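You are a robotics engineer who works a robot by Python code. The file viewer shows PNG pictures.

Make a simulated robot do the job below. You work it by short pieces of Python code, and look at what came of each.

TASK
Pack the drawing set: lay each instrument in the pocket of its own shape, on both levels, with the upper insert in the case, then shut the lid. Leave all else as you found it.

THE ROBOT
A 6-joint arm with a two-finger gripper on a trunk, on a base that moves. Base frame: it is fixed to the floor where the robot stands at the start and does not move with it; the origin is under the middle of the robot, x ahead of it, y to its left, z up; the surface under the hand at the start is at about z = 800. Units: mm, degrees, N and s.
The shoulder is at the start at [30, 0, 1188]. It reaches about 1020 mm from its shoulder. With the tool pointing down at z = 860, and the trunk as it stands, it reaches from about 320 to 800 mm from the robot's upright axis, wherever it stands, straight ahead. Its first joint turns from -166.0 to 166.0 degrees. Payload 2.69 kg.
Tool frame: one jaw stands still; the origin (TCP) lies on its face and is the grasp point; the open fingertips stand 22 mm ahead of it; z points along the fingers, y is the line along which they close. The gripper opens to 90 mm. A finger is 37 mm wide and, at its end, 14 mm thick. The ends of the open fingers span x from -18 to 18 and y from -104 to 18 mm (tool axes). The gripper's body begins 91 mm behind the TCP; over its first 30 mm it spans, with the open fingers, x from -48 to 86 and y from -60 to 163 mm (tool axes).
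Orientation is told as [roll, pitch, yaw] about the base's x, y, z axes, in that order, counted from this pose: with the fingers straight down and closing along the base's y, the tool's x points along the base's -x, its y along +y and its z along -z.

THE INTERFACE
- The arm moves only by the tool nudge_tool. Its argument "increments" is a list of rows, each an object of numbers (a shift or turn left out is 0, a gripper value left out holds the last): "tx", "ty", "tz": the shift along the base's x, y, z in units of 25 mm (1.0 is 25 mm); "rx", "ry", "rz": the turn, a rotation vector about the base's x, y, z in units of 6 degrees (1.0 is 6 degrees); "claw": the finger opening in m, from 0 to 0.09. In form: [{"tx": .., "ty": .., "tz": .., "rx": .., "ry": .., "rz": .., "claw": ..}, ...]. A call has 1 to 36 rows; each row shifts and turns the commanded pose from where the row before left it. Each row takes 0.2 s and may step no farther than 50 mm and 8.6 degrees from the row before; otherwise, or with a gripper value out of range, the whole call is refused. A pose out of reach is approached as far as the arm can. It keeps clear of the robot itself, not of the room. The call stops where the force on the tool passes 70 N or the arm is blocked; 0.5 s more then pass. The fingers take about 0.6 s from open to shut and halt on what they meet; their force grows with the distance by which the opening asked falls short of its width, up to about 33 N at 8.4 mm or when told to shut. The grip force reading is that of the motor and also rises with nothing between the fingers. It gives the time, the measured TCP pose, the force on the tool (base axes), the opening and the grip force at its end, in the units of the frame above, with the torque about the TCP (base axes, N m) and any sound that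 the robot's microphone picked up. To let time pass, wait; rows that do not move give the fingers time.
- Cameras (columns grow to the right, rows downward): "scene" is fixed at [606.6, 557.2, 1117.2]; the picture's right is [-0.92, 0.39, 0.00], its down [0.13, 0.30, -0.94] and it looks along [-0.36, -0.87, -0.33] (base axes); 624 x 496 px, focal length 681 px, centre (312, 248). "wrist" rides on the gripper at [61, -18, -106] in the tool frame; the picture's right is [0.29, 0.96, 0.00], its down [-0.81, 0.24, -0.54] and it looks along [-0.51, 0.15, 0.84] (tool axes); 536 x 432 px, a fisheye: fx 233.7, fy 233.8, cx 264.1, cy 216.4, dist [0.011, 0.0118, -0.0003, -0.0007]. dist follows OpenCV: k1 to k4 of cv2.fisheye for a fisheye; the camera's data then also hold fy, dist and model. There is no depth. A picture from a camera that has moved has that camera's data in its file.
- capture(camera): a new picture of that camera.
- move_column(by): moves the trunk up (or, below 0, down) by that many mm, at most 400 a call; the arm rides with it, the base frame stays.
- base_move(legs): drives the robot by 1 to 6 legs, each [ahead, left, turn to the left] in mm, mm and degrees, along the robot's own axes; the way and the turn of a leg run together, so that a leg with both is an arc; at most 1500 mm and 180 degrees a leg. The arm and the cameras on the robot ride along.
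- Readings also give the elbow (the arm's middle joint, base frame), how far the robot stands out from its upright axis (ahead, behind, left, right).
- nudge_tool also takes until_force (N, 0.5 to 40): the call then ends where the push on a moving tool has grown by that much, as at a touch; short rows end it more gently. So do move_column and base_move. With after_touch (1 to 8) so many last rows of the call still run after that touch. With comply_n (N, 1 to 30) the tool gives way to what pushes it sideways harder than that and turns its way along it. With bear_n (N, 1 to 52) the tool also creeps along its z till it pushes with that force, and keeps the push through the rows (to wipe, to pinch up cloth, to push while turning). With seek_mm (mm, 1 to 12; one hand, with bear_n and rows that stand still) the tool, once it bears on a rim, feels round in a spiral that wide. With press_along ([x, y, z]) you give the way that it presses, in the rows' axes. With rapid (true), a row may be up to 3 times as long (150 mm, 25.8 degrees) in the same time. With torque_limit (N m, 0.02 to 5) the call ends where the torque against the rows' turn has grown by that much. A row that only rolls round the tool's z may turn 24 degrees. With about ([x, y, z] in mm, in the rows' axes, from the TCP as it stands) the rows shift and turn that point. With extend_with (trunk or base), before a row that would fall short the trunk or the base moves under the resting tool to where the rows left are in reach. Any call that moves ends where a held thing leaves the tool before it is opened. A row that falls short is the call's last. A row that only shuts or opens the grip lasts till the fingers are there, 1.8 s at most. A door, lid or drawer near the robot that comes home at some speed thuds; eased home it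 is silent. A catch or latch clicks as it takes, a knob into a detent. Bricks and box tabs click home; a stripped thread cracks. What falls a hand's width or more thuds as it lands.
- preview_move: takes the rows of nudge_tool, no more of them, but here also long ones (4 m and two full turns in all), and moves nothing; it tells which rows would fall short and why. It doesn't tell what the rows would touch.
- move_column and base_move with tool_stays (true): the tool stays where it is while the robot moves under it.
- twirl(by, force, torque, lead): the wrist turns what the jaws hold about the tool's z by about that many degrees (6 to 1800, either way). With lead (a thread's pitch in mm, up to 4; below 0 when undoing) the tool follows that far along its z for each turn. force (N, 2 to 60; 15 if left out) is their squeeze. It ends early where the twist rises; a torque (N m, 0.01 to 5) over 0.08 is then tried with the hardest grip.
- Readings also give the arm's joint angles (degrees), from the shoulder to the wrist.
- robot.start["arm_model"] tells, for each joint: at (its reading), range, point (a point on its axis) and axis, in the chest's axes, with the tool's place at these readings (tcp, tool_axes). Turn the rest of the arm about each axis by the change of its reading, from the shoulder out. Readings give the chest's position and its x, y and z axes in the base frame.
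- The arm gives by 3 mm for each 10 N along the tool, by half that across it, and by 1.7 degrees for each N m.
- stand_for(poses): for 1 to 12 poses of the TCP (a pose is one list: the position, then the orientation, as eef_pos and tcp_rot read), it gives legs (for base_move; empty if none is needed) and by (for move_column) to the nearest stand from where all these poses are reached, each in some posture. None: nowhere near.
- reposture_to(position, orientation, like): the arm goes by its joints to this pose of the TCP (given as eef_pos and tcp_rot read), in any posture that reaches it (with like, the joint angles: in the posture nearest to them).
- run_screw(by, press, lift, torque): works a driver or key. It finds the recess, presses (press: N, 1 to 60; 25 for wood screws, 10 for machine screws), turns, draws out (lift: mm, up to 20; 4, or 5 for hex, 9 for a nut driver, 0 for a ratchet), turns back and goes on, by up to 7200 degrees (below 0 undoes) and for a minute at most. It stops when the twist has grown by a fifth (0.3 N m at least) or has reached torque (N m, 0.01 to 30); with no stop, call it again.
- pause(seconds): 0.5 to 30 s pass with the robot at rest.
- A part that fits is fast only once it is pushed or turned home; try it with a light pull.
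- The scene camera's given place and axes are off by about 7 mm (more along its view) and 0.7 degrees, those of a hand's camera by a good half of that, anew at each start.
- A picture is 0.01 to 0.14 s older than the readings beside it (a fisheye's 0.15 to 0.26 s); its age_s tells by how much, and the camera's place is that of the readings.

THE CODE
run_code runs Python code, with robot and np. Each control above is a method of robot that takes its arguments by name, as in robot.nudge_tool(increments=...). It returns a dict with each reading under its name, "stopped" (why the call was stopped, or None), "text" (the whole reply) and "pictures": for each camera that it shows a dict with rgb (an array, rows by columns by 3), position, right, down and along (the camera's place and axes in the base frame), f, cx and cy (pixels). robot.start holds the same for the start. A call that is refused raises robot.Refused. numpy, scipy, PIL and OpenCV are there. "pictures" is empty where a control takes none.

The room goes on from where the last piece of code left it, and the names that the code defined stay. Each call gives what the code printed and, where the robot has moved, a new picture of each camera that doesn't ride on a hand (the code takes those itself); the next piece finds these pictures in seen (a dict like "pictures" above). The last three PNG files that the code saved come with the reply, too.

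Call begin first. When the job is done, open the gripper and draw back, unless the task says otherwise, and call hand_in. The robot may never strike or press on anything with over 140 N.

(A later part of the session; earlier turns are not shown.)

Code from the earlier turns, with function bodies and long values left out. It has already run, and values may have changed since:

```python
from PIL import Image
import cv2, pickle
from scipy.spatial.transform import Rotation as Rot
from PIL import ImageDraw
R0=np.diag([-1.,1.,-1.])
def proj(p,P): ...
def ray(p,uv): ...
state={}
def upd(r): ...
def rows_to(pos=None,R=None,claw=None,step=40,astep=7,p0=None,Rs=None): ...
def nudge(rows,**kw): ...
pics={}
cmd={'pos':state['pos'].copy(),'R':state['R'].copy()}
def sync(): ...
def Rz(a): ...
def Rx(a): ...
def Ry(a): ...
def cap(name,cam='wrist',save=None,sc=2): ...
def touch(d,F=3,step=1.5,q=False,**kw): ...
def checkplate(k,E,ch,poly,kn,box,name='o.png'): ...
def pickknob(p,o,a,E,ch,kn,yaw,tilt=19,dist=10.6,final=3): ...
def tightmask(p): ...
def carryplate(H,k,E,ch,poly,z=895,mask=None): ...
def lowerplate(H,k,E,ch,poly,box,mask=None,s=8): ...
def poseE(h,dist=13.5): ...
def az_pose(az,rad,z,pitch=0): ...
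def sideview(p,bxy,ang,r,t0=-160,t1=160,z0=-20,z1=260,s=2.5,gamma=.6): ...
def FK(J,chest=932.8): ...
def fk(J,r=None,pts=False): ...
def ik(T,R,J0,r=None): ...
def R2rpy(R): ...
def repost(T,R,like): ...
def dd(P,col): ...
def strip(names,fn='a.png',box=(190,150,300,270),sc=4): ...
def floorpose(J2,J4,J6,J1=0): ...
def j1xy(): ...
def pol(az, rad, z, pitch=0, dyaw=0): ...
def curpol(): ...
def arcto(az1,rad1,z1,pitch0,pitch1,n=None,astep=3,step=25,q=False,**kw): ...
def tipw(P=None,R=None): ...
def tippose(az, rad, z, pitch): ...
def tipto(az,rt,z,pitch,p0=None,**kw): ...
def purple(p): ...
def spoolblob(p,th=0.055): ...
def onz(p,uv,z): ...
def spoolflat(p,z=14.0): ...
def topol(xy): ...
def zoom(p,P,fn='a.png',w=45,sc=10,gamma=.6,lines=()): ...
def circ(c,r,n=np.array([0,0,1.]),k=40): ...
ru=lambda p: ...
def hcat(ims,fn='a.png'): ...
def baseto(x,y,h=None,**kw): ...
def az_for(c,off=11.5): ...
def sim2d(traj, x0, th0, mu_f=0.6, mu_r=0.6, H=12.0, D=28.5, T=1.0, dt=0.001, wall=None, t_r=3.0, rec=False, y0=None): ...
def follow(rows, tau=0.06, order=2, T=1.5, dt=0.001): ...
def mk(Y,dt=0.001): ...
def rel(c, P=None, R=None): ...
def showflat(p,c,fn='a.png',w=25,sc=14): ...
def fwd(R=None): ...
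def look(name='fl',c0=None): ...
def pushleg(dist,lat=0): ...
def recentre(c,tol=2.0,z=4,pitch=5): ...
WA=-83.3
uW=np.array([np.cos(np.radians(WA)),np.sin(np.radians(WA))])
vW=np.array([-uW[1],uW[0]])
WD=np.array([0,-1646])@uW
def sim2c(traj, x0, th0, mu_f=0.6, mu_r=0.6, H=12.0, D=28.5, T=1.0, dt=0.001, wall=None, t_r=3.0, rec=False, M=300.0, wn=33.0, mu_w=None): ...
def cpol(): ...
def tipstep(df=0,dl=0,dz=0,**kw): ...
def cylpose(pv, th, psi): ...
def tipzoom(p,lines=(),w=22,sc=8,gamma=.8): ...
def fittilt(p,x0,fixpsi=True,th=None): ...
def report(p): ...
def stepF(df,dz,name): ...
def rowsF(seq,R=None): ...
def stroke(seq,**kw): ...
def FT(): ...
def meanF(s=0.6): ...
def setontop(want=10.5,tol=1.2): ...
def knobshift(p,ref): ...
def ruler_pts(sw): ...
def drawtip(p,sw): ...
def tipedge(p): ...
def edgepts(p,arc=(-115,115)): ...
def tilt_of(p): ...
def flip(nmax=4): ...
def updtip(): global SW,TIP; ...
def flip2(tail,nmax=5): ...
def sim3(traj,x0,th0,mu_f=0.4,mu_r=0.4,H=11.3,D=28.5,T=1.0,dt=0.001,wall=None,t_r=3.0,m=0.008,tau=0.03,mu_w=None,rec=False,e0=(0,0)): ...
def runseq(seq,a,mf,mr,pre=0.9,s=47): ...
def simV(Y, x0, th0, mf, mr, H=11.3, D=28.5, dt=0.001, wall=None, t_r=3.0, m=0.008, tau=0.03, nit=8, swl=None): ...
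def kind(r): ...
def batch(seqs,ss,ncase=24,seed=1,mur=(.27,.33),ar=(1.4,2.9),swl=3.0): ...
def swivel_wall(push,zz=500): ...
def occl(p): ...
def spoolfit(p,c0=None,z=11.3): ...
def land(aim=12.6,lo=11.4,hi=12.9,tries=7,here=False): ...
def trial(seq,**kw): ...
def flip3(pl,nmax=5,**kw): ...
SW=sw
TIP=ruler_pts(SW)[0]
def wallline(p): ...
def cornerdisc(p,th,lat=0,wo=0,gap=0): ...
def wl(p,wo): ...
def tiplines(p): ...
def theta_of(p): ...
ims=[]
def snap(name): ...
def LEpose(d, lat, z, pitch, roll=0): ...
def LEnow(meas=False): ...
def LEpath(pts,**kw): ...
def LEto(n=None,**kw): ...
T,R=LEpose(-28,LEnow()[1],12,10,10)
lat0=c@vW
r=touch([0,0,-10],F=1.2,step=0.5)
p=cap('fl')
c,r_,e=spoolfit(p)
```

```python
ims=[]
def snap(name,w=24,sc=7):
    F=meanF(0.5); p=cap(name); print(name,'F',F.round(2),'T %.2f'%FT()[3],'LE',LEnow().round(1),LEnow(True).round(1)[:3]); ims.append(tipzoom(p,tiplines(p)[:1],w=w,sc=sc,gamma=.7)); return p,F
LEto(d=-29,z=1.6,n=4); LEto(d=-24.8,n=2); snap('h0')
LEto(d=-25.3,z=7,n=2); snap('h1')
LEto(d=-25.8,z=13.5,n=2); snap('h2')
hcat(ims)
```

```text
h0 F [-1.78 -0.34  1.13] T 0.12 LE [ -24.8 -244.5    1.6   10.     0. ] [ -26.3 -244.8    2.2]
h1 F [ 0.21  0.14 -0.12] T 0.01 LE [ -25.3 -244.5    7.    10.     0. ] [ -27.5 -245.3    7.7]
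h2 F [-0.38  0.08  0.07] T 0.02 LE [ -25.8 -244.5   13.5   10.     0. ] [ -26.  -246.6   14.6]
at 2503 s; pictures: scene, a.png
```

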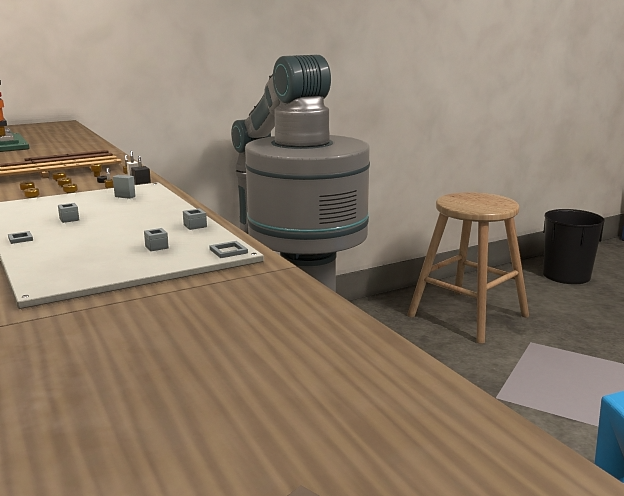

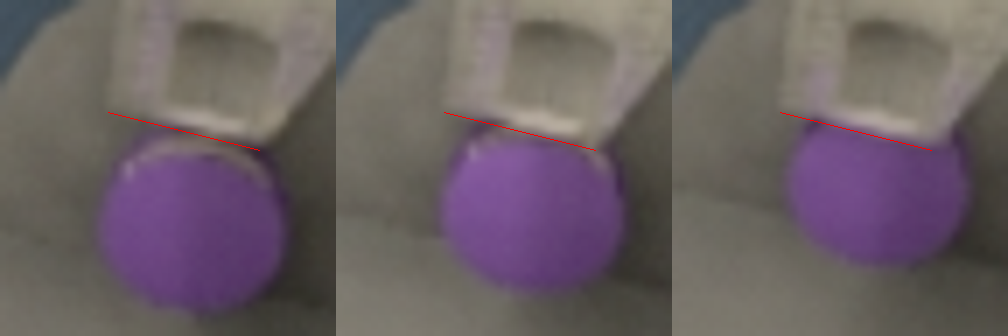

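```python
ims=[]
LEto(d=-36,n=3); LEto(z=5,n=2)
r=touch([0,0,-6],F=1.2,step=0.4,q=True); z0=LEnow()[2]; print('floor',LEnow().round(1))
LEto(z=z0+0.7,d=-32,n=1)
f,l=fwd(); r=touch(np.r_[f*14,0],F=2.0,step=0.7,q=True); print(bool(r['stopped'])); p,F=snap('h0')
d0=LEnow()[0]+max(0,(2.2+F[0]))*1.5
LEto(d=d0,z=z0+1.5,n=1); snap('h1')
LEto(d=d0-0.3,z=z0+6,n=2); snap('h2')
hcat(ims)
```

```text
floor [ -36.  -244.5    2.7   10.     0. ]
True
h0 F [-1.23  0.14  0.44] T 0.06 LE [ -26.8 -244.5    3.4   10.     0. ] [ -26.9 -244.8    2.5]
h1 F [-2.47 -0.17  2.02] T 0.13 LE [ -25.3 -244.5    4.2   10.     0. ] [ -26.4 -244.8    2.6]
h2 F [-0.63 -0.04  0.07] T 0.06 LE [ -25.6 -244.5    8.7   10.     0. ] [ -25.  -245.7    7.2]
at 2514 s; pictures: scene, a.png
```

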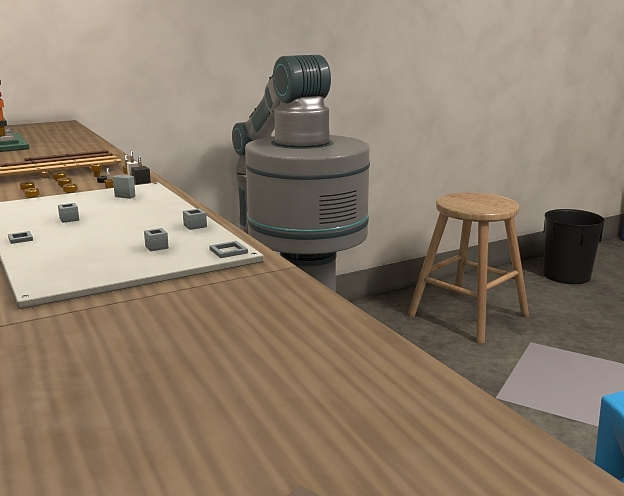

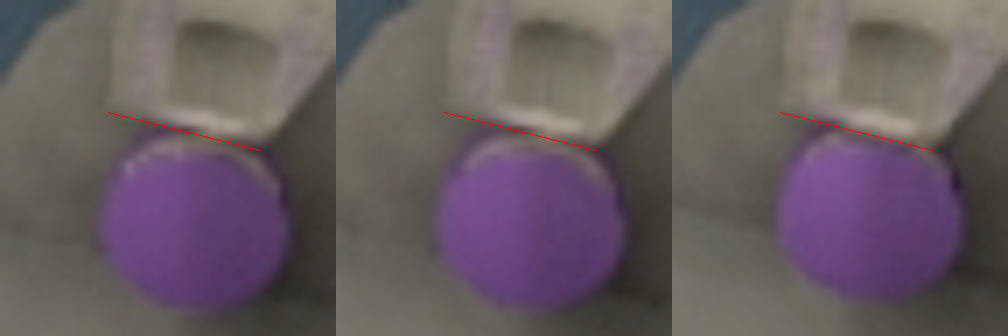

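```python
def LEpose(d,lat,z,pitch,roll=0,yaw=0):
    R=Rz(WA+yaw)@Rx(roll)@Ry(pitch)@R0; le=ruler_pts(SW)[1]
    return np.r_[(WD+d)*uW+lat*vW,z]-R@le,R
def LEnow(meas=False):
    P,R=(state['pos'],state['R']) if meas else (cmd['pos'],cmd['R']); q=P+R@ruler_pts(SW)[1]
    M=Rz(WA).T@R@R0.T; e=Rot.from_matrix(M).as_euler('ZXY',degrees=True)
    return np.array([q[:2]@uW-WD,q[:2]@vW,q[2],e[2],e[1],e[0]])
def LEto(n=None,**kw):
    a=LEnow(); b=a.copy()
    for i,k in enumerate(['d','lat','z','pitch','roll','yaw']):
        if k in kw: b[i]=kw.pop(k)
    if n is None: n=int(max(1,np.ceil(np.abs(b-a)[:3].max()/5),np.ceil(np.abs(b-a)[3:].max()/2.5)))
    return LEpath([a+(b-a)*k/n for k in range(1,n+1)],**kw)
ims=[]
LEto(d=-40,z=12,pitch=6); p=cap('fl'); c,r_,e=spoolfit(p); a=rel(c); print(a,tipedge(p))
LEto(lat=LEnow()[1]+a[1],d=-33,z=6.5)
f,l=fwd(); r=touch(np.r_[f*14,0],F=1.5,step=1,q=True); print(bool(r['stopped'])); p,F=snap('h0')
stroke([(max(0,(2.3+F[0]))*1.6,0)])
stroke([(0,3.6),(-0.3,3.6)]); snap('h1')
stroke([(0.5,3.2),(0.8,3.0)]); snap('h2')
hcat(ims)
```

```text
[24.28124754  5.49739927] (np.float64(2.5999999999999623), np.float32(30.026817))
True
h0 F [-1.1  -0.01 -0.13] T 0.05 LE [ -25.6 -239.     6.5    6.     0.    -0. ] [ -26.2 -238.7    3.5]
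h1 F [-2.3   0.58 -0.32] T 0.26 LE [ -24.  -239.    13.7    6.     0.    -0. ] [ -26.5 -239.9   11.4]
h2 F [-3.02 -0.29 -0.73] T 0.37 LE [ -22.7 -239.    19.9    6.     0.    -0. ] [ -24.2 -238.2   17.2]
at 2522 s; pictures: scene, a.png
```

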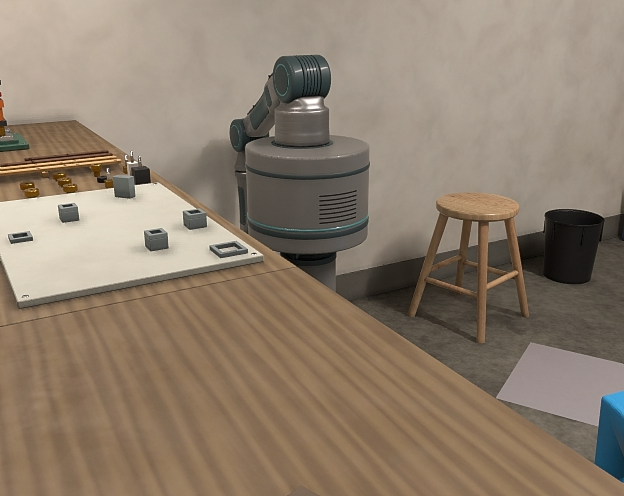

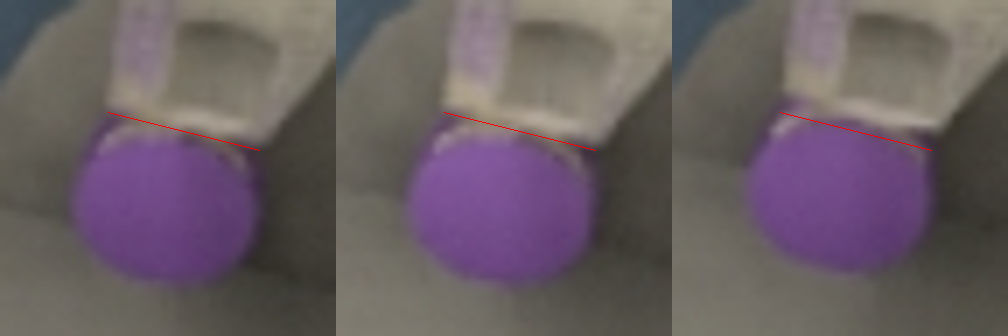

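```python
ims=[]
p,F=snap('g0',w=26,sc=6)
stroke([(-2,0)]); 
for k in range(3):
    stroke([(0,-4)]); p,F=snap('g%d'%(k+1),w=26,sc=6)
hcat(ims)
```

```text
g0 F [-3.38 -0.11 -0.49] T 0.38 LE [ -22.7 -239.    19.9    6.     0.    -0. ] [ -24.2 -238.2   17.3]
g1 F [-0.79  0.05 -0.05] T 0.08 LE [ -24.7 -239.    15.9    6.     0.    -0. ] [ -24.4 -239.9   13.9]
g2 F [-0.87  0.   -0.09] T 0.11 LE [ -24.7 -239.    11.9    6.     0.    -0. ] [ -24.2 -239.8   10. ]
g3 F [ 0.01  0.41 -0.54] T 0.02 LE [ -24.7 -239.     7.9    6.     0.    -0. ] [ -25.  -238.7    5.8]
at 2527 s; pictures: scene, a.png
```

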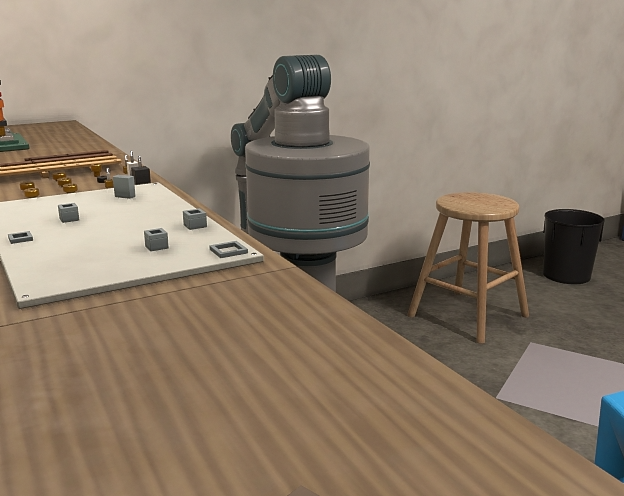

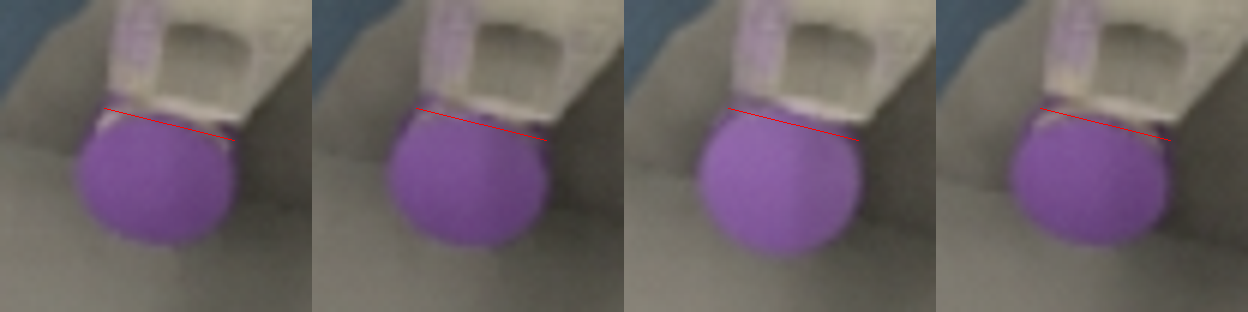

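```python
def setsw(p=None,qmin=24):
    global SW,TIP
    p=cap('fl') if p is None else p; sw,q=tipedge(p)
    if q>qmin: SW=sw; TIP=ruler_pts(sw)[0]
    print('swivel',round(sw,1),round(q),'gap',state['r']['finger_gap']); return p
def pivot_up():
    global ims
    ims=[]
    LEto(d=-42,z=12,pitch=6,roll=0,yaw=0); p=setsw(); c,r_,e=spoolfit(p); a=rel(c); print(a)
    LEto(lat=LEnow()[1]+a[1],d=-33,z=8.3)
    f,l=fwd(); r=touch(np.r_[f*16,0],F=1.5,step=1,q=True); p,F=snap('h0',sc=5)
    stroke([(max(0,(2.0+F[0]))*1.6,0)])
    stroke([(0,3.6),(0,3.6),(0.7,3.2),(1.0,3.0)]); snap('h1',sc=5)
    stroke([(1.6,2.4),(1.9,2.0)]); snap('h2',sc=5)
    stroke([(2,0.9),(2,0.7),(2.2,0.5)]); snap('h3',sc=5)
pivot_up(); hcat(ims)
```

```text
swivel 1.4 33 gap 22.5
[29.92523177  0.86644445]
h0 F [-0.94  0.26 -0.37] T 0.11 LE [ -26.2 -238.1    8.3    6.     0.    -0. ] [ -26.5 -238.6    5.3]
h1 F [-3.   -0.04  2.  ] T 0.10 LE [ -22.8 -238.1   21.7    6.     0.    -0. ] [ -23.6 -240.    20. ]
h2 F [-0.71 -0.13  0.5 ] T 0.03 LE [ -19.3 -238.1   26.1    6.     0.    -0. ] [ -19.2 -239.1   25.8]
h3 F [ 0.2  -0.04  0.25] T -0.02 LE [ -13.1 -238.1   28.2    6.     0.    -0. ] [ -12.8 -238.7   27.2]
at 2536 s; pictures: scene, a.png
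```

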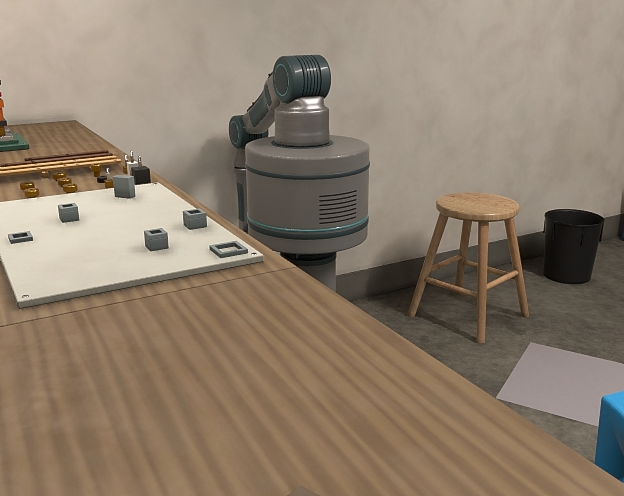

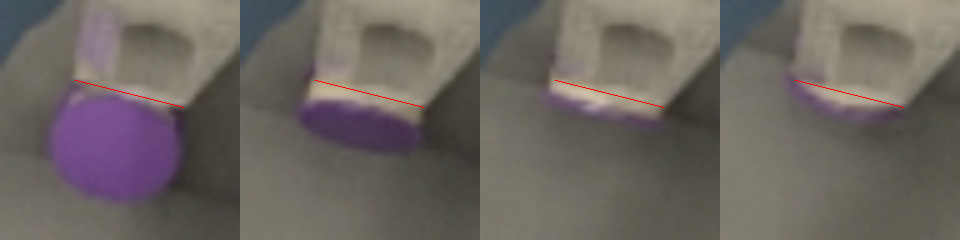

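```python
ims=[]
stroke([(2.5,0.6),(2.5,0.8)]); snap('h4',sc=6)
stroke([(0,3),(-3,3)]); stroke([(-8,0),(-8,-2),(-8,-4),(-6,-6)]); snap('h5',w=32,sc=8); snap('h6',w=32,sc=8)
hcat(ims)
```

```text
h4 F [0.33 0.13 0.19] T 0.03 LE [  -8.1 -238.1   29.6    6.     0.    -0. ] [  -8.3 -237.9   28.1]
h5 F [-0.37  0.29 -0.27] T 0.00 LE [ -41.1 -238.1   23.6    6.     0.    -0. ] [ -38.4 -238.8   22.3]
h6 F [-0.07  0.12 -0.59] T -0.02 LE [ -41.1 -238.1   23.6    6.     0.    -0. ] [ -38.3 -238.8   22.3]
at 2541 s; pictures: scene, a.png
```

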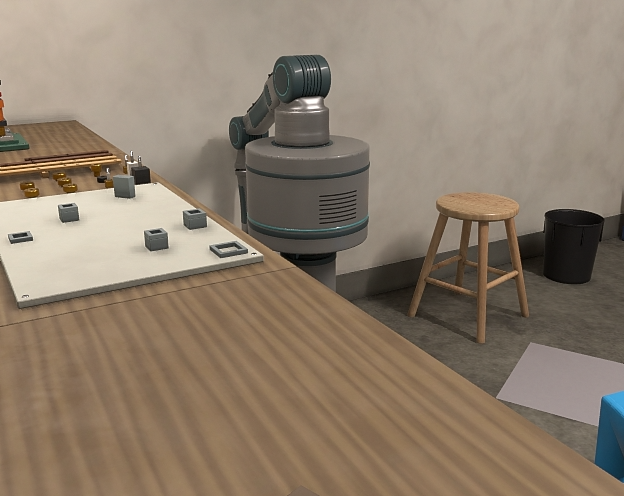

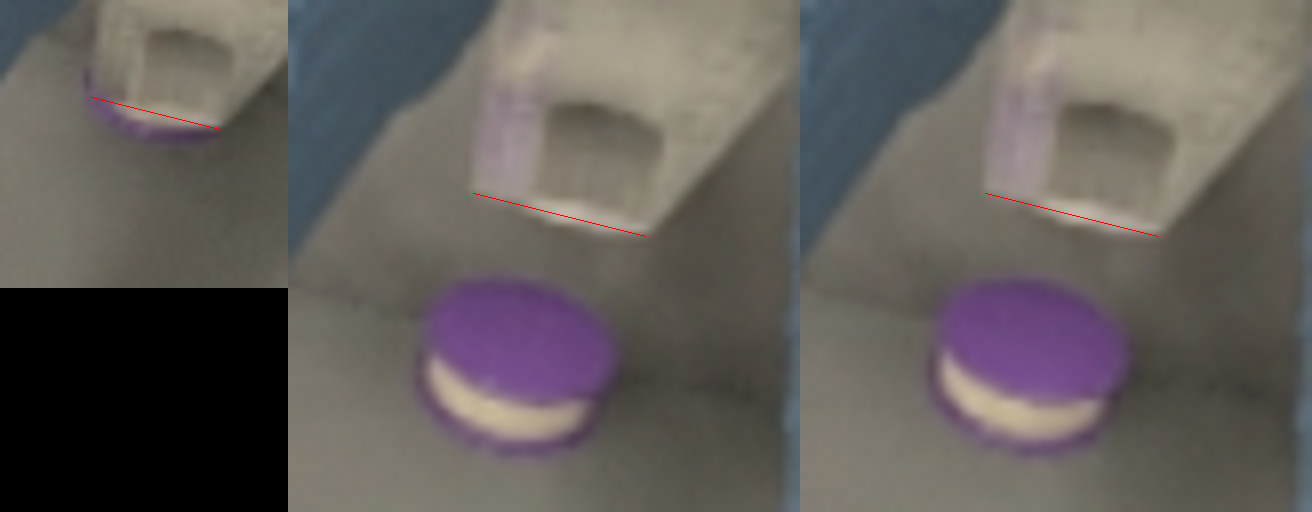

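```python
def wheel_lat(p):
    m=spoolblob(p)&(occl(p)==0); v,u=np.nonzero(m); d=ray(p,np.stack([u,v],-1)); c0=np.array(p['position'])
    W=c0+d*((WD-6-c0[:2]@uW)/(d[:,:2]@uW))[:,None]; l_=W[:,:2]@vW
    return (np.percentile(l_,1)+np.percentile(l_,99))/2-LEnow(True)[1]
p=pics['h6']; dl=wheel_lat(p); print(dl)
ims=[]
LEto(lat=LEnow()[1]+dl,d=-24,z=7)
p=cap('fl'); dl=wheel_lat(p); print(dl); LEto(lat=LEnow()[1]+dl*0.7,d=-19,z=5.5)
r=touch([0,0,-7],F=1.2,step=0.4,q=True); z0=LEnow()[2]; print('floor',LEnow().round(1),LEnow(True).round(1),meanF().round(2))
LEto(z=z0+0.8,d=-15,n=1)
f,l=fwd(); r=touch(np.r_[f*10,0],F=1.8,step=0.7,q=True); print(bool(r['stopped'])); p,F=snap('k0',sc=6)
hcat(ims)
```

```text
0.26064827743491037
0.3937969479469814
floor [ -19.  -237.6    1.     6.     0.    -0. ] [ -18.6 -236.7    1.3    5.8    0.1    0.2] [-0.08  0.47  0.66]
True
k0 F [-0.93  0.33 -0.06] T 0.06 LE [ -11.9 -237.6    1.8    6.     0.    -0. ] [ -12.4 -238.5    0.4]
at 2548 s; pictures: scene, a.png
```

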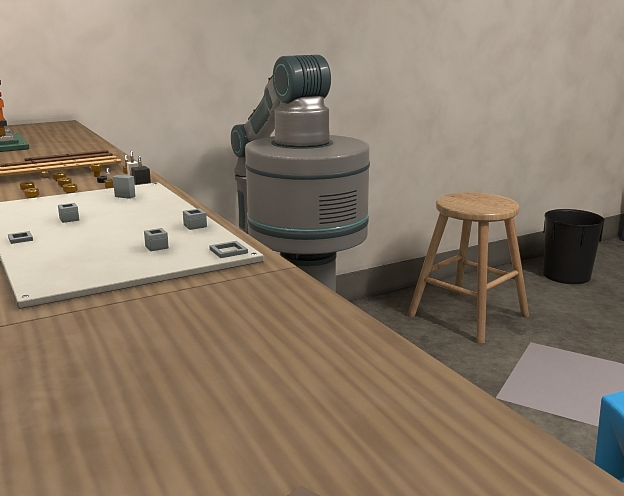

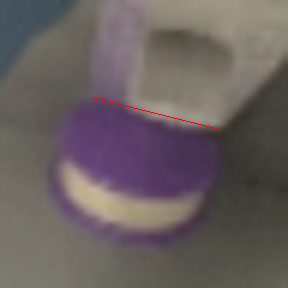

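```python
ims=[]
stroke([(2.2,0)]); print(FT().round(2))
stroke([(0,8.5)]); snap('k1',sc=6)
for k in range(3):
    stroke([(0.3,-2.5)]); p,F=snap('k%d'%(k+2),sc=6)
hcat(ims)
```

```text
[-2.82  0.03 -1.1   0.27]
k1 F [-2.31 -0.08 -0.49] T 0.28 LE [  -9.7 -237.6   10.3    6.     0.    -0. ] [ -12.6 -235.9   10.5]
k2 F [-3.17  0.2  -0.57] T 0.33 LE [  -9.4 -237.6    7.8    6.     0.    -0. ] [ -10.6 -237.8    8.8]
k3 F [-2.67 -0.28 -0.51] T 0.29 LE [  -9.1 -237.6    5.3    6.     0.    -0. ] [ -11.6 -237.9    5.6]
k4 F [-2.82 -0.11 -0.36] T 0.28 LE [  -8.8 -237.6    2.8    6.     0.    -0. ] [ -11.9 -239.4    4.2]
at 2553 s; pictures: scene, a.png
```

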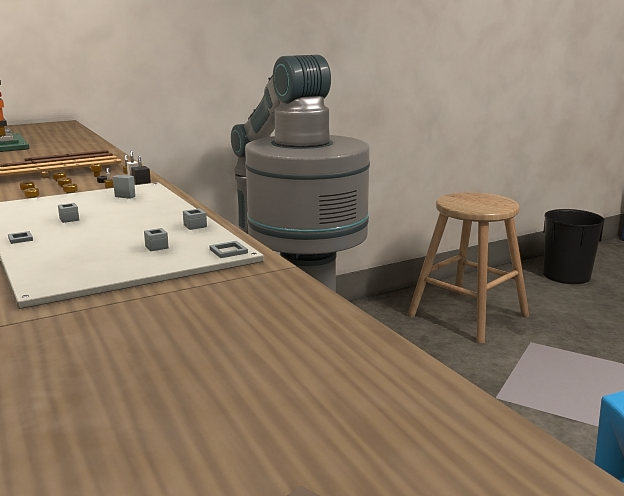

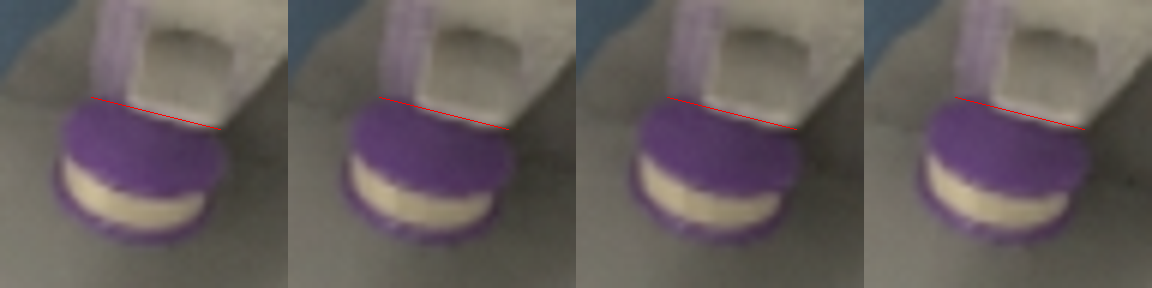

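```python
def wallview(p,d=0,l0=-120,l1=120,z0=-10,z1=170,s=4):
    s0=LEnow()[1]; ls=s0+l1-(np.arange(int((l1-l0)*s))+.5)/s; zs=z1-(np.arange(int((z1-z0)*s))+.5)/s; Z,L=np.meshgrid(zs,ls,indexing='ij')
    W=np.concatenate([(WD+d)*uW+L[...,None]*vW,Z[...,None]],-1); uv=proj(p,W).astype(np.float32)
    im=cv2.remap(p['rgb'],uv[...,0],uv[...,1],cv2.INTER_CUBIC); I=Image.fromarray((255*(im/255.)**.7).astype(np.uint8)); dr=ImageDraw.Draw(I,'RGBA')
    for z in range(0,z1,10): dr.line([(0,(z1-z)*s),(25,(z1-z)*s)],fill=(255,255,0,200)); dr.text((28,(z1-z)*s-5),str(z),fill=(255,255,0,255))
    return I
p=cap('k5')
hcat([wallview(pics['w1'],l0=-100,l1=20,s=4),wallview(p,l0=-220,l1=260,s=2)],'a.png'); Image.fromarray(p['rgb']).resize((1072,864),Image.BICUBIC).save('b.png')
```

```text
at 2553 s; pictures: a.png, b.png
```

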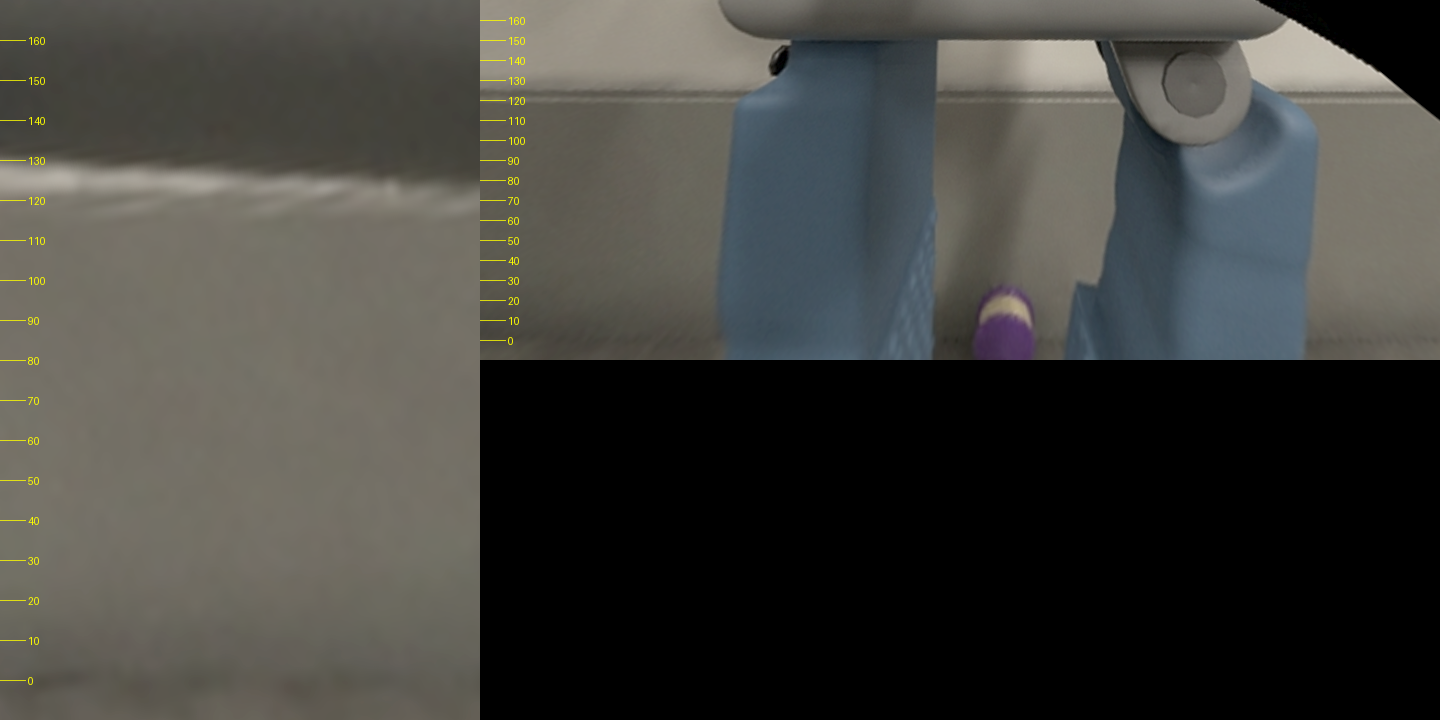

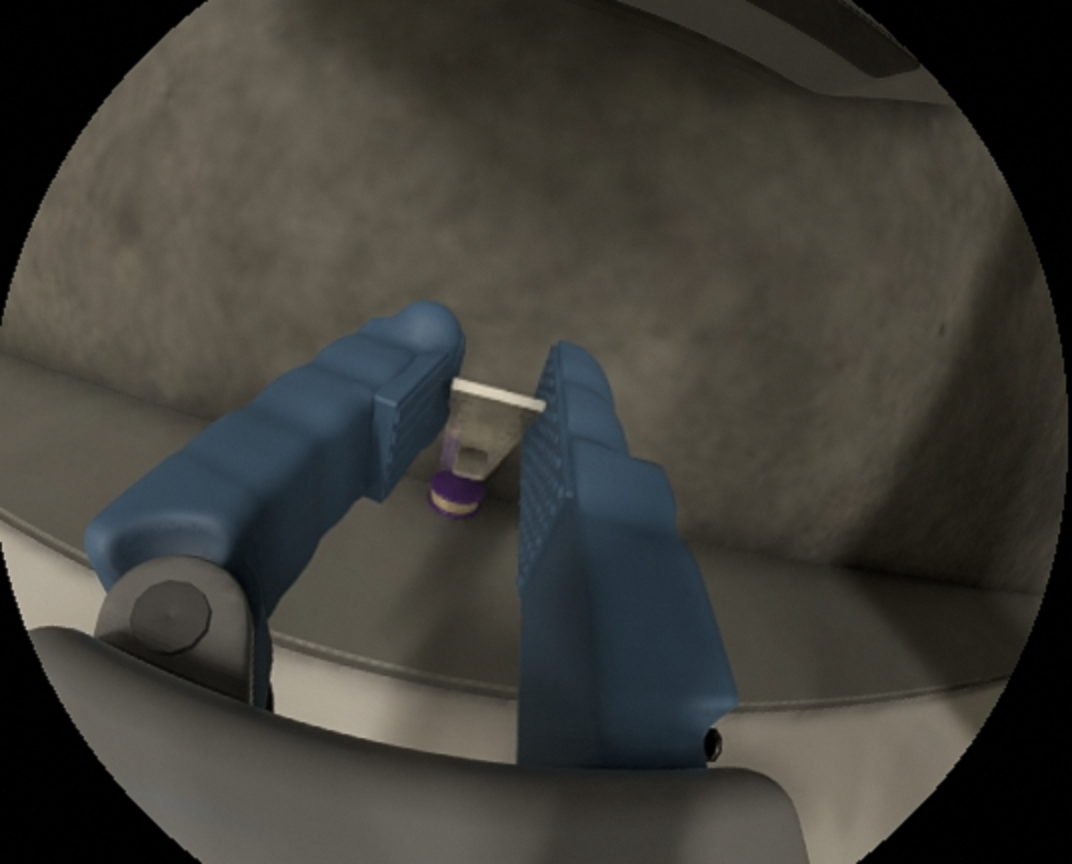

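```python
print(LEnow(), LEnow(True))
print(state)
```

```text
[  -8.75128263 -237.59243494    2.78090481    6.            0.           -0.        ] [ -11.85686567 -239.39598109    4.1779058     6.40000967    0.09937679    0.0888531 ]
{'pos': array([  -47. , -1555.8,   102.4]), 'rpy': array([  0.1,   6.4, -83.2]), 'R': array([[-0.11766607,  0.99298703, -0.01146529],
       [ 0.98677727,  0.11821061,  0.11089129],
       [ 0.11146893,  0.00173445, -0.99376641]]), 'r': {'stopped': None, 'text': 't: 2553.3\neef_pos: [-47.0, -1555.8, 102.4]\ntcp_rot: [0.1, 6.4, -83.2]\nft_force: [-0.9, 2.9, -0.3]\nmean force: [-0.44, 2.79, -0.36]\ntorque: [0.28, 0.03, -0.08]\nfinger_gap: 23.0\ngrasp_force: 31.0\njoint angles: [0.1, 116.9, 0.0, 61.5, 0.4, 8.0, -0.1]\nelbow: [-49.1, -1534.0, 709.7]\ntrunk travel left (down, up): [0.0, 540.0]\nrobot x, y, heading: [-93.5, -1160.0, -82.9]\nstands out: [475.0, 270.0, 270.0, 270.0]\nchest position: [-94.7, -1163.6, 931.2]\nchest axes: [[0.1242, -0.9922, -0.0031], [0.9923, 0.1242, 0.0], [0.0004, -0.0031, 1.0]]\nstops so far: 1', 't': 2553.3, 'eef_pos': [-47.0, -1555.8, 102.4], 'tcp_rot': [0.1, 6.4, -83.2], 'ft_force': [-0.9, 2.9, -0.3], 'mean force': [-0.44, 2.79, -0.36], 'torque': [0.28, 0.03, -0.08], 'finger_gap': 23.0, 'grasp_force': 31.0, 'joint angles': [0.1, 116.9, 0.0, 61.5, 0.4, 8.0, -0.1], 'elbow': [-49.1, -1534.0, 709.7], 'trunk travel left (down, up)': [0.0, 540.0], 'robot x, y, heading': [-93.5, -1160.0, -82.9], 'stands out': [475.0, 270.0, 270.0, 270.0], 'chest position': [-94.7, -1163.6, 931.2], 'chest axes': [[0.1242, -0.9922, -0.0031], [0.9923, 0.1242, 0.0], [0.0004, -0.0031, 1.0]], 'stops so far': 1, 'pictures': {}}}
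at 2553 s; pictures: none, as the robot has not moved
```

```python
ims=[]
p,F=snap('fl')
p=cap('fl')
from PIL import Image
Image.fromarray(p['rgb']).resize((1072,864),Image.BICUBIC).save('/tmp/a.png')
hcat(ims)
```

```text
fl F [-3.35 -0.18  0.06] T 0.31 LE [  -8.8 -237.6    2.8    6.     0.    -0. ] [ -11.7 -239.3    4.2]
at 2554 s; pictures: scene, a.png, a.png
```

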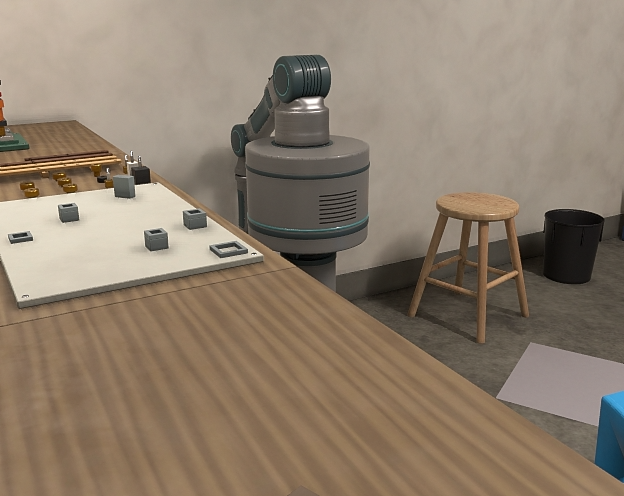

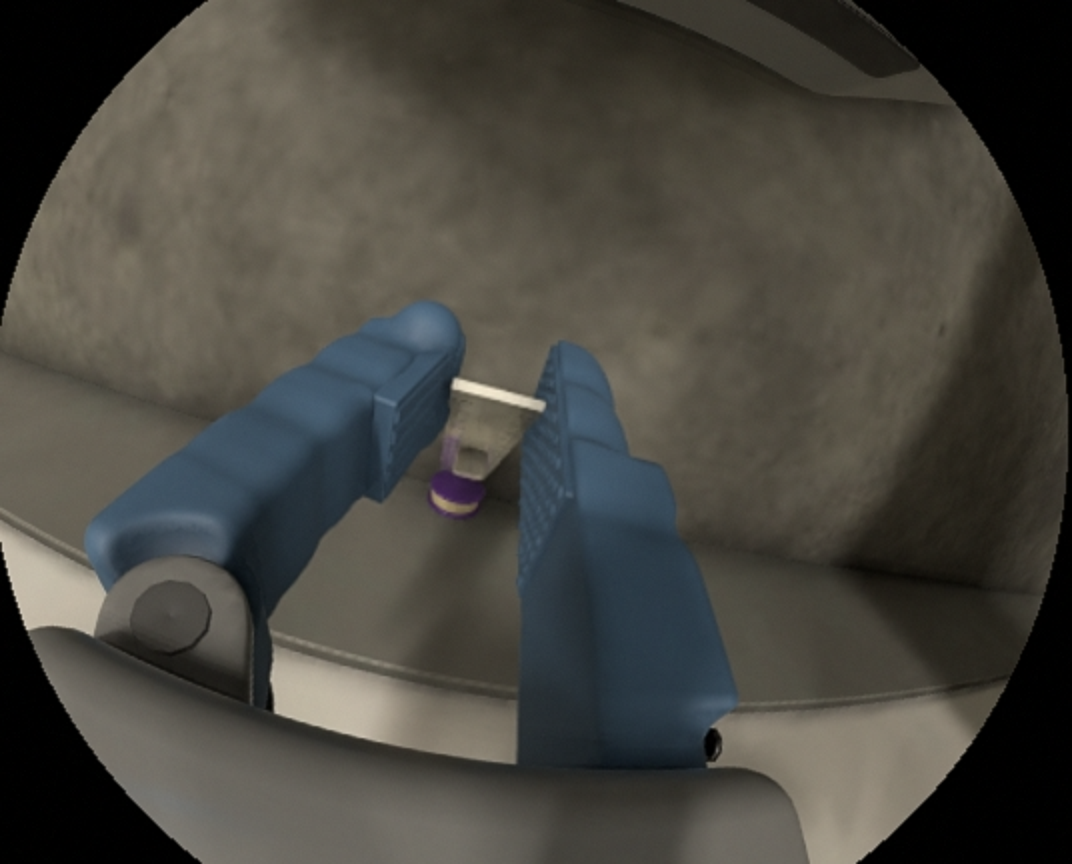

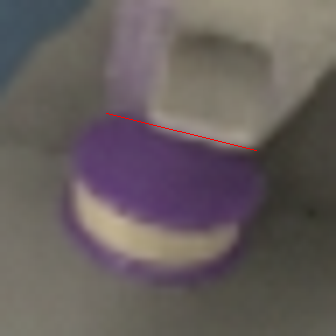

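```python
def colup(by,slow=True):
    z0=state['r']['chest position'][2]
    r=upd(robot.move_column(by=by,until_force=30) if slow else robot.move_column(by=by))
    dz=r['chest position'][2]-z0
    cmd['pos']=cmd['pos']+np.array([0.0004,-0.0031,1.0])*dz
    print('col',round(dz,1),r['stopped'],'t',r['t'])
    return r
ims=[]
snap('u0')
r=colup(5); print(r['text'])
snap('u1'); hcat(ims)
```

```text
u0 F [-2.84 -0.32  0.6 ] T 0.29 LE [  -8.8 -237.6    2.8    6.     0.    -0. ] [ -11.7 -239.3    4.2]
col 3.0 None t 2555.3
t: 2555.3
eef_pos: [-46.2, -1556.4, 107.1]
tcp_rot: [0.2, 6.4, -83.1]
ft_force: [0.3, 3.0, -1.0]
torque: [0.29, -0.03, 0.0]
finger_gap: 23.0
grasp_force: 30.8
joint angles: [0.2, 116.5, 0.0, 62.1, 1.0, 7.7, -0.8]
elbow: [-50.4, -1533.2, 722.1]
trunk travel left (down, up): [-5.0, 535.0]
robot x, y, heading: [-93.5, -1160.0, -82.9]
stands out: [476.0, 270.0, 270.0, 270.0]
chest position: [-94.6, -1164.0, 934.2]
chest axes: [[0.1243, -0.9922, -0.0031], [0.9922, 0.1243, 0.0], [0.0004, -0.0031, 1.0]]
stops so far: 1
u1 F [-3.13  0.15  0.28] T 0.29 LE [  -8.7 -237.6    5.8    6.     0.    -0. ] [ -11.1 -238.4    8.9]
at 2556 s; pictures: scene, a.png
```

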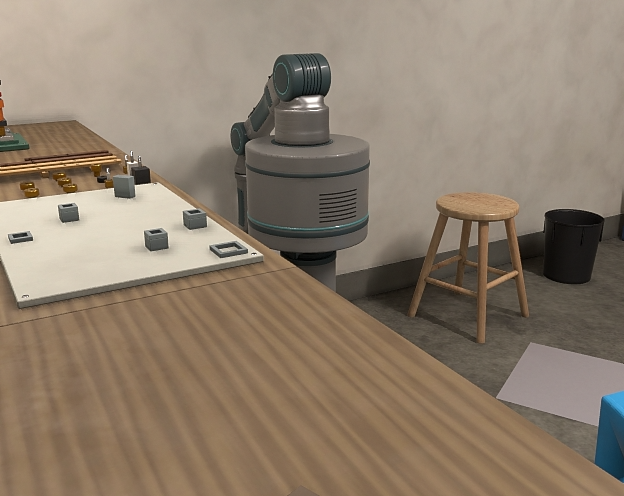

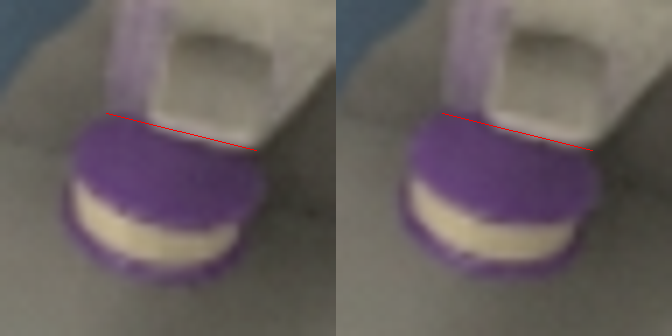

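```python
cmd['pos']=cmd['pos']+[0,0,2.0]
def bearpath(pts,Fb=3.0,still=0,**kw):
    rows=[]; P,Rr=cmd['pos'],cmd['R']
    for q in pts:
        T,R=LEpose(*q); rows+=rows_to(T,R,None,45,8,P,Rr); P,Rr=T,R
    rows+=[dict(tx=0.0) for _ in range(still)]
    r=nudge(rows,bear_n=Fb,press_along=[float(uW[0]),float(uW[1]),0.0],**kw)
    if r['stopped']: print('STOP',r['stopped'])
    cmd['pos'],cmd['R']=P,Rr
    return r
ims=[]
a=LEnow()
r=bearpath([a+[0,0,k,0,0,0] for k in (1,2,3)],3.0,still=3); print(r['text'])
snap('u2'); hcat(ims)
```

```text
t: 2557.2
eef_pos: [-45.4, -1556.9, 109.4]
tcp_rot: [0.1, 6.5, -83.2]
ft_force: [-1.1, 2.6, -0.3]
mean force: [-0.86, 2.57, -0.38]
torque: [0.3, 0.12, -0.09]
finger_gap: 22.3
grasp_force: 31.6
joint angles: [0.0, 116.1, 0.0, 62.7, 0.3, 7.6, 0.2]
elbow: [-48.4, -1535.9, 723.0]
joints allow a turn about the tool's z of: [170.0, -170.0]
trunk travel left (down, up): [-5.0, 535.0]
robot x, y, heading: [-93.5, -1160.0, -82.9]
stands out: [477.0, 270.0, 270.0, 270.0]
chest position: [-94.6, -1164.0, 934.2]
chest axes: [[0.1242, -0.9922, -0.0031], [0.9923, 0.1242, 0.0], [0.0004, -0.0031, 1.0]]
stops so far: 1
u2 F [-2.89 -0.44 -0.12] T 0.34 LE [  -8.7 -237.6   10.8    6.     0.    -0. ] [ -10.7 -237.9   11. ]
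at 2558 s; pictures: scene, a.png
```

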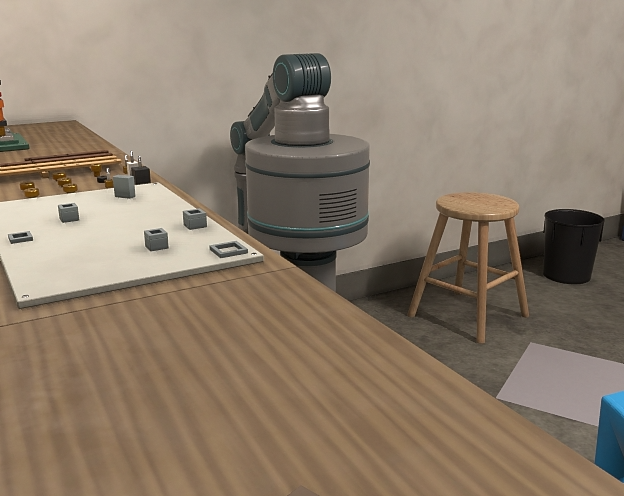

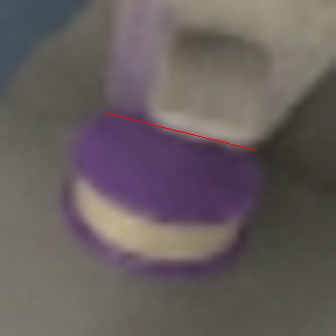

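```python
def ride(z=None,pitch=None,n=20,Fb=3.0,still=3,**kw):
    a=LEnow(); b=a.copy()
    if z is not None: b[2]=z
    if pitch is not None: b[3]=pitch
    return bearpath([a+(b-a)*k/n for k in range(1,n+1)],Fb,still=still,**kw)
ims=[]
r=ride(33,2,n=22); print(r['joint angles'],r['chest position'],r['t'])
snap('u3'); hcat(ims)
```

```text
[-0.2, 112.9, 0.0, 70.6, 1.7, -1.0, -1.1] [-94.6, -1163.9, 934.2] 2562.9
u3 F [-3.3  -0.38  0.47] T 0.30 LE [  -8.7 -237.6   33.     2.     0.    -0. ] [  -7.8 -237.2   33. ]
at 2563 s; pictures: scene, a.png
```

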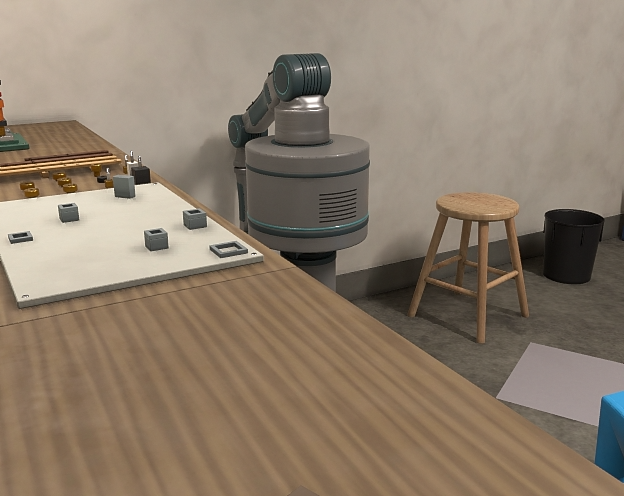

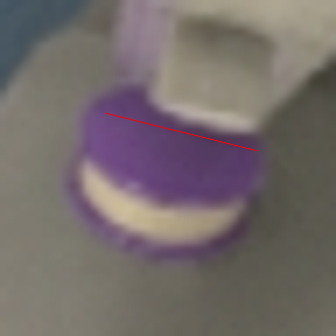

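```python
p=setsw(); print(LEnow(),LEnow(True))
def resync(over=1.0):
    cmd['pos']=state['pos']+np.r_[uW*over,0]
resync()
ims=[]
r=ride(55,-4,n=24,Fb=2.2); print(r['joint angles'],r['chest position'],r['t'])
p=setsw(); snap('u4'); hcat(ims)
```

```text
swivel 8.3 54 gap 22.3
[   0.86956925 -237.59232818   44.33409106    2.            0.           -0.        ] [   1.94870162 -237.19991994   44.22744469    2.70001643   -0.19977797    0.00942133]
[-0.2, 113.2, 0.0, 75.5, 0.3, -12.4, 0.4] [-94.6, -1163.9, 934.2] 2569.2
swivel 7.9 64 gap 22.3
u4 F [-2.72  0.19 -0.73] T 0.28 LE [   3.5 -236.9   54.3   -4.     0.    -0. ] [   1.6 -236.8   53.1]
at 2570 s; pictures: scene, a.png
```

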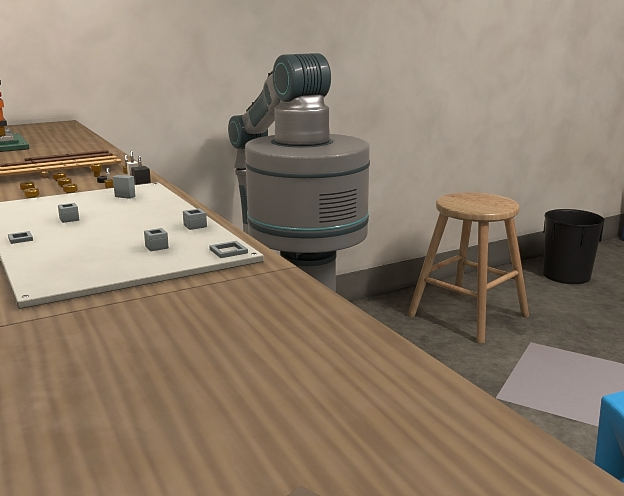

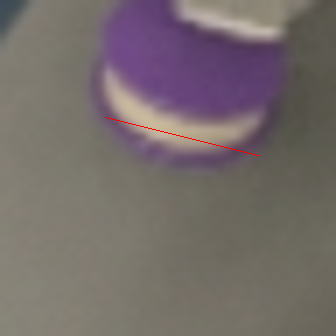

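```python
p=cap('fl')
ims=[]
for sw in (-2.5,-1.5,-0.5):
    SW=sw; TIP=ruler_pts(sw)[0]; ims.append(tipzoom(p,tiplines(p)[:1],w=24,sc=7,gamma=.7)); print(sw,LEnow(True).round(1))
hcat(ims)
```

```text
-2.5 [ -11.8 -236.8   35.2   -3.7    0.    -0.1]
-1.5 [ -10.4 -236.8   36.8   -3.7    0.    -0.1]
-0.5 [  -9.  -236.8   38.4   -3.7    0.    -0.1]
at 2570 s; pictures: a.png
```

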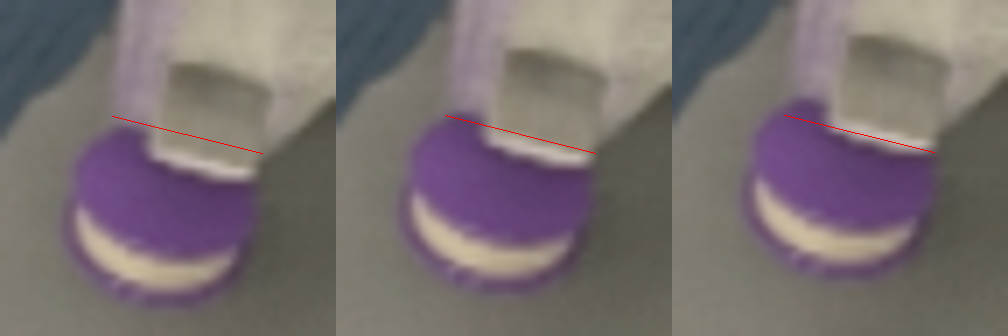

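```python
def tipedge2(p,lo,hi):
    g=cv2.cvtColor(p['rgb'],cv2.COLOR_RGB2GRAY).astype(np.float32); best=[]
    sws=np.arange(lo,hi,0.1)
    for sw in sws:
        b,le,d,n=ruler_pts(sw); Q=np.array([le+[0,yy,0] for yy in (-10,-9,-8,-7)]); uv=proj(p,Q@p['R'].T+p['tcp']).astype(np.float32)
        f=lambda o: cv2.remap(g,uv[None,:,0]-0.25*o,uv[None,:,1]+o,cv2.INTER_CUBIC)[0].mean()
        best.append(f(-0.8)-f(0.8))
    return sws[np.argmax(best)],max(best)
def setsw2(p=None,w=3,qmin=12):
    global SW,TIP
    p=cap('fl') if p is None else p; sw,q=tipedge2(p,SW-w,SW+w)
    if q>qmin: SW=sw; TIP=ruler_pts(sw)[0]
    print('swivel',round(sw,1),round(q),'gap',state['r']['finger_gap']); return p
SW=-1.5; setsw2(); resync(); print(LEnow())
ims=[]
r=ride(70,-15,n=32,Fb=2.2); print(r['joint angles'],r['chest position'],r['t'])
p=setsw2(); snap('u5'); hcat(ims)
```

```text
swivel -2.1 41 gap 22.3
[  -9.72737986 -236.65926925   36.30970366   -4.            0.           -0.        ]
[-0.1, 113.3, 0.0, 84.3, -0.1, -32.3, 0.5] [-94.6, -1163.7, 934.2] 2576.9
swivel -2.9 72 gap 22.3
u5 F [-3.51  0.4   0.45] T 0.24 LE [ -10.6 -236.7   68.5  -15.     0.    -0. ] [ -12.3 -237.4   67.7]
at 2577 s; pictures: scene, a.png
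```

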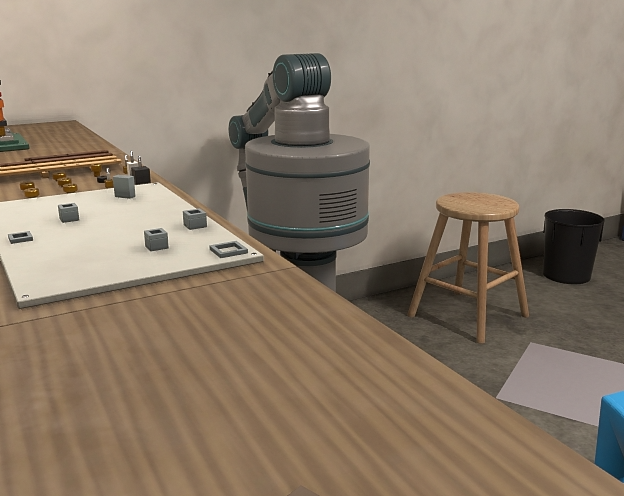

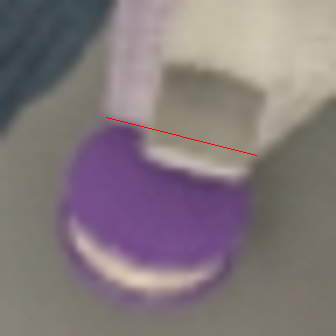

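```python
resync()
ims=[]
r=ride(102,-19,n=32,Fb=2.5); print(r['joint angles'],r['chest position'],r['t'])
p=setsw2(); p,F=snap('u6',w=40,sc=7); ims.append(wallview(p,0,-60,60,50,170,s=5)); hcat(ims)
```

```text
[-0.4, 111.1, 0.0, 90.8, 0.5, -40.5, 0.3] [-94.6, -1163.7, 934.2] 2584.7
swivel -3.1 71 gap 22.3
u6 F [-2.29 -0.02 -0.46] T 0.15 LE [ -11.  -237.6  101.6  -19.     0.    -0. ] [ -11.3 -236.8  100.6]
at 2585 s; pictures: scene, a.png
```

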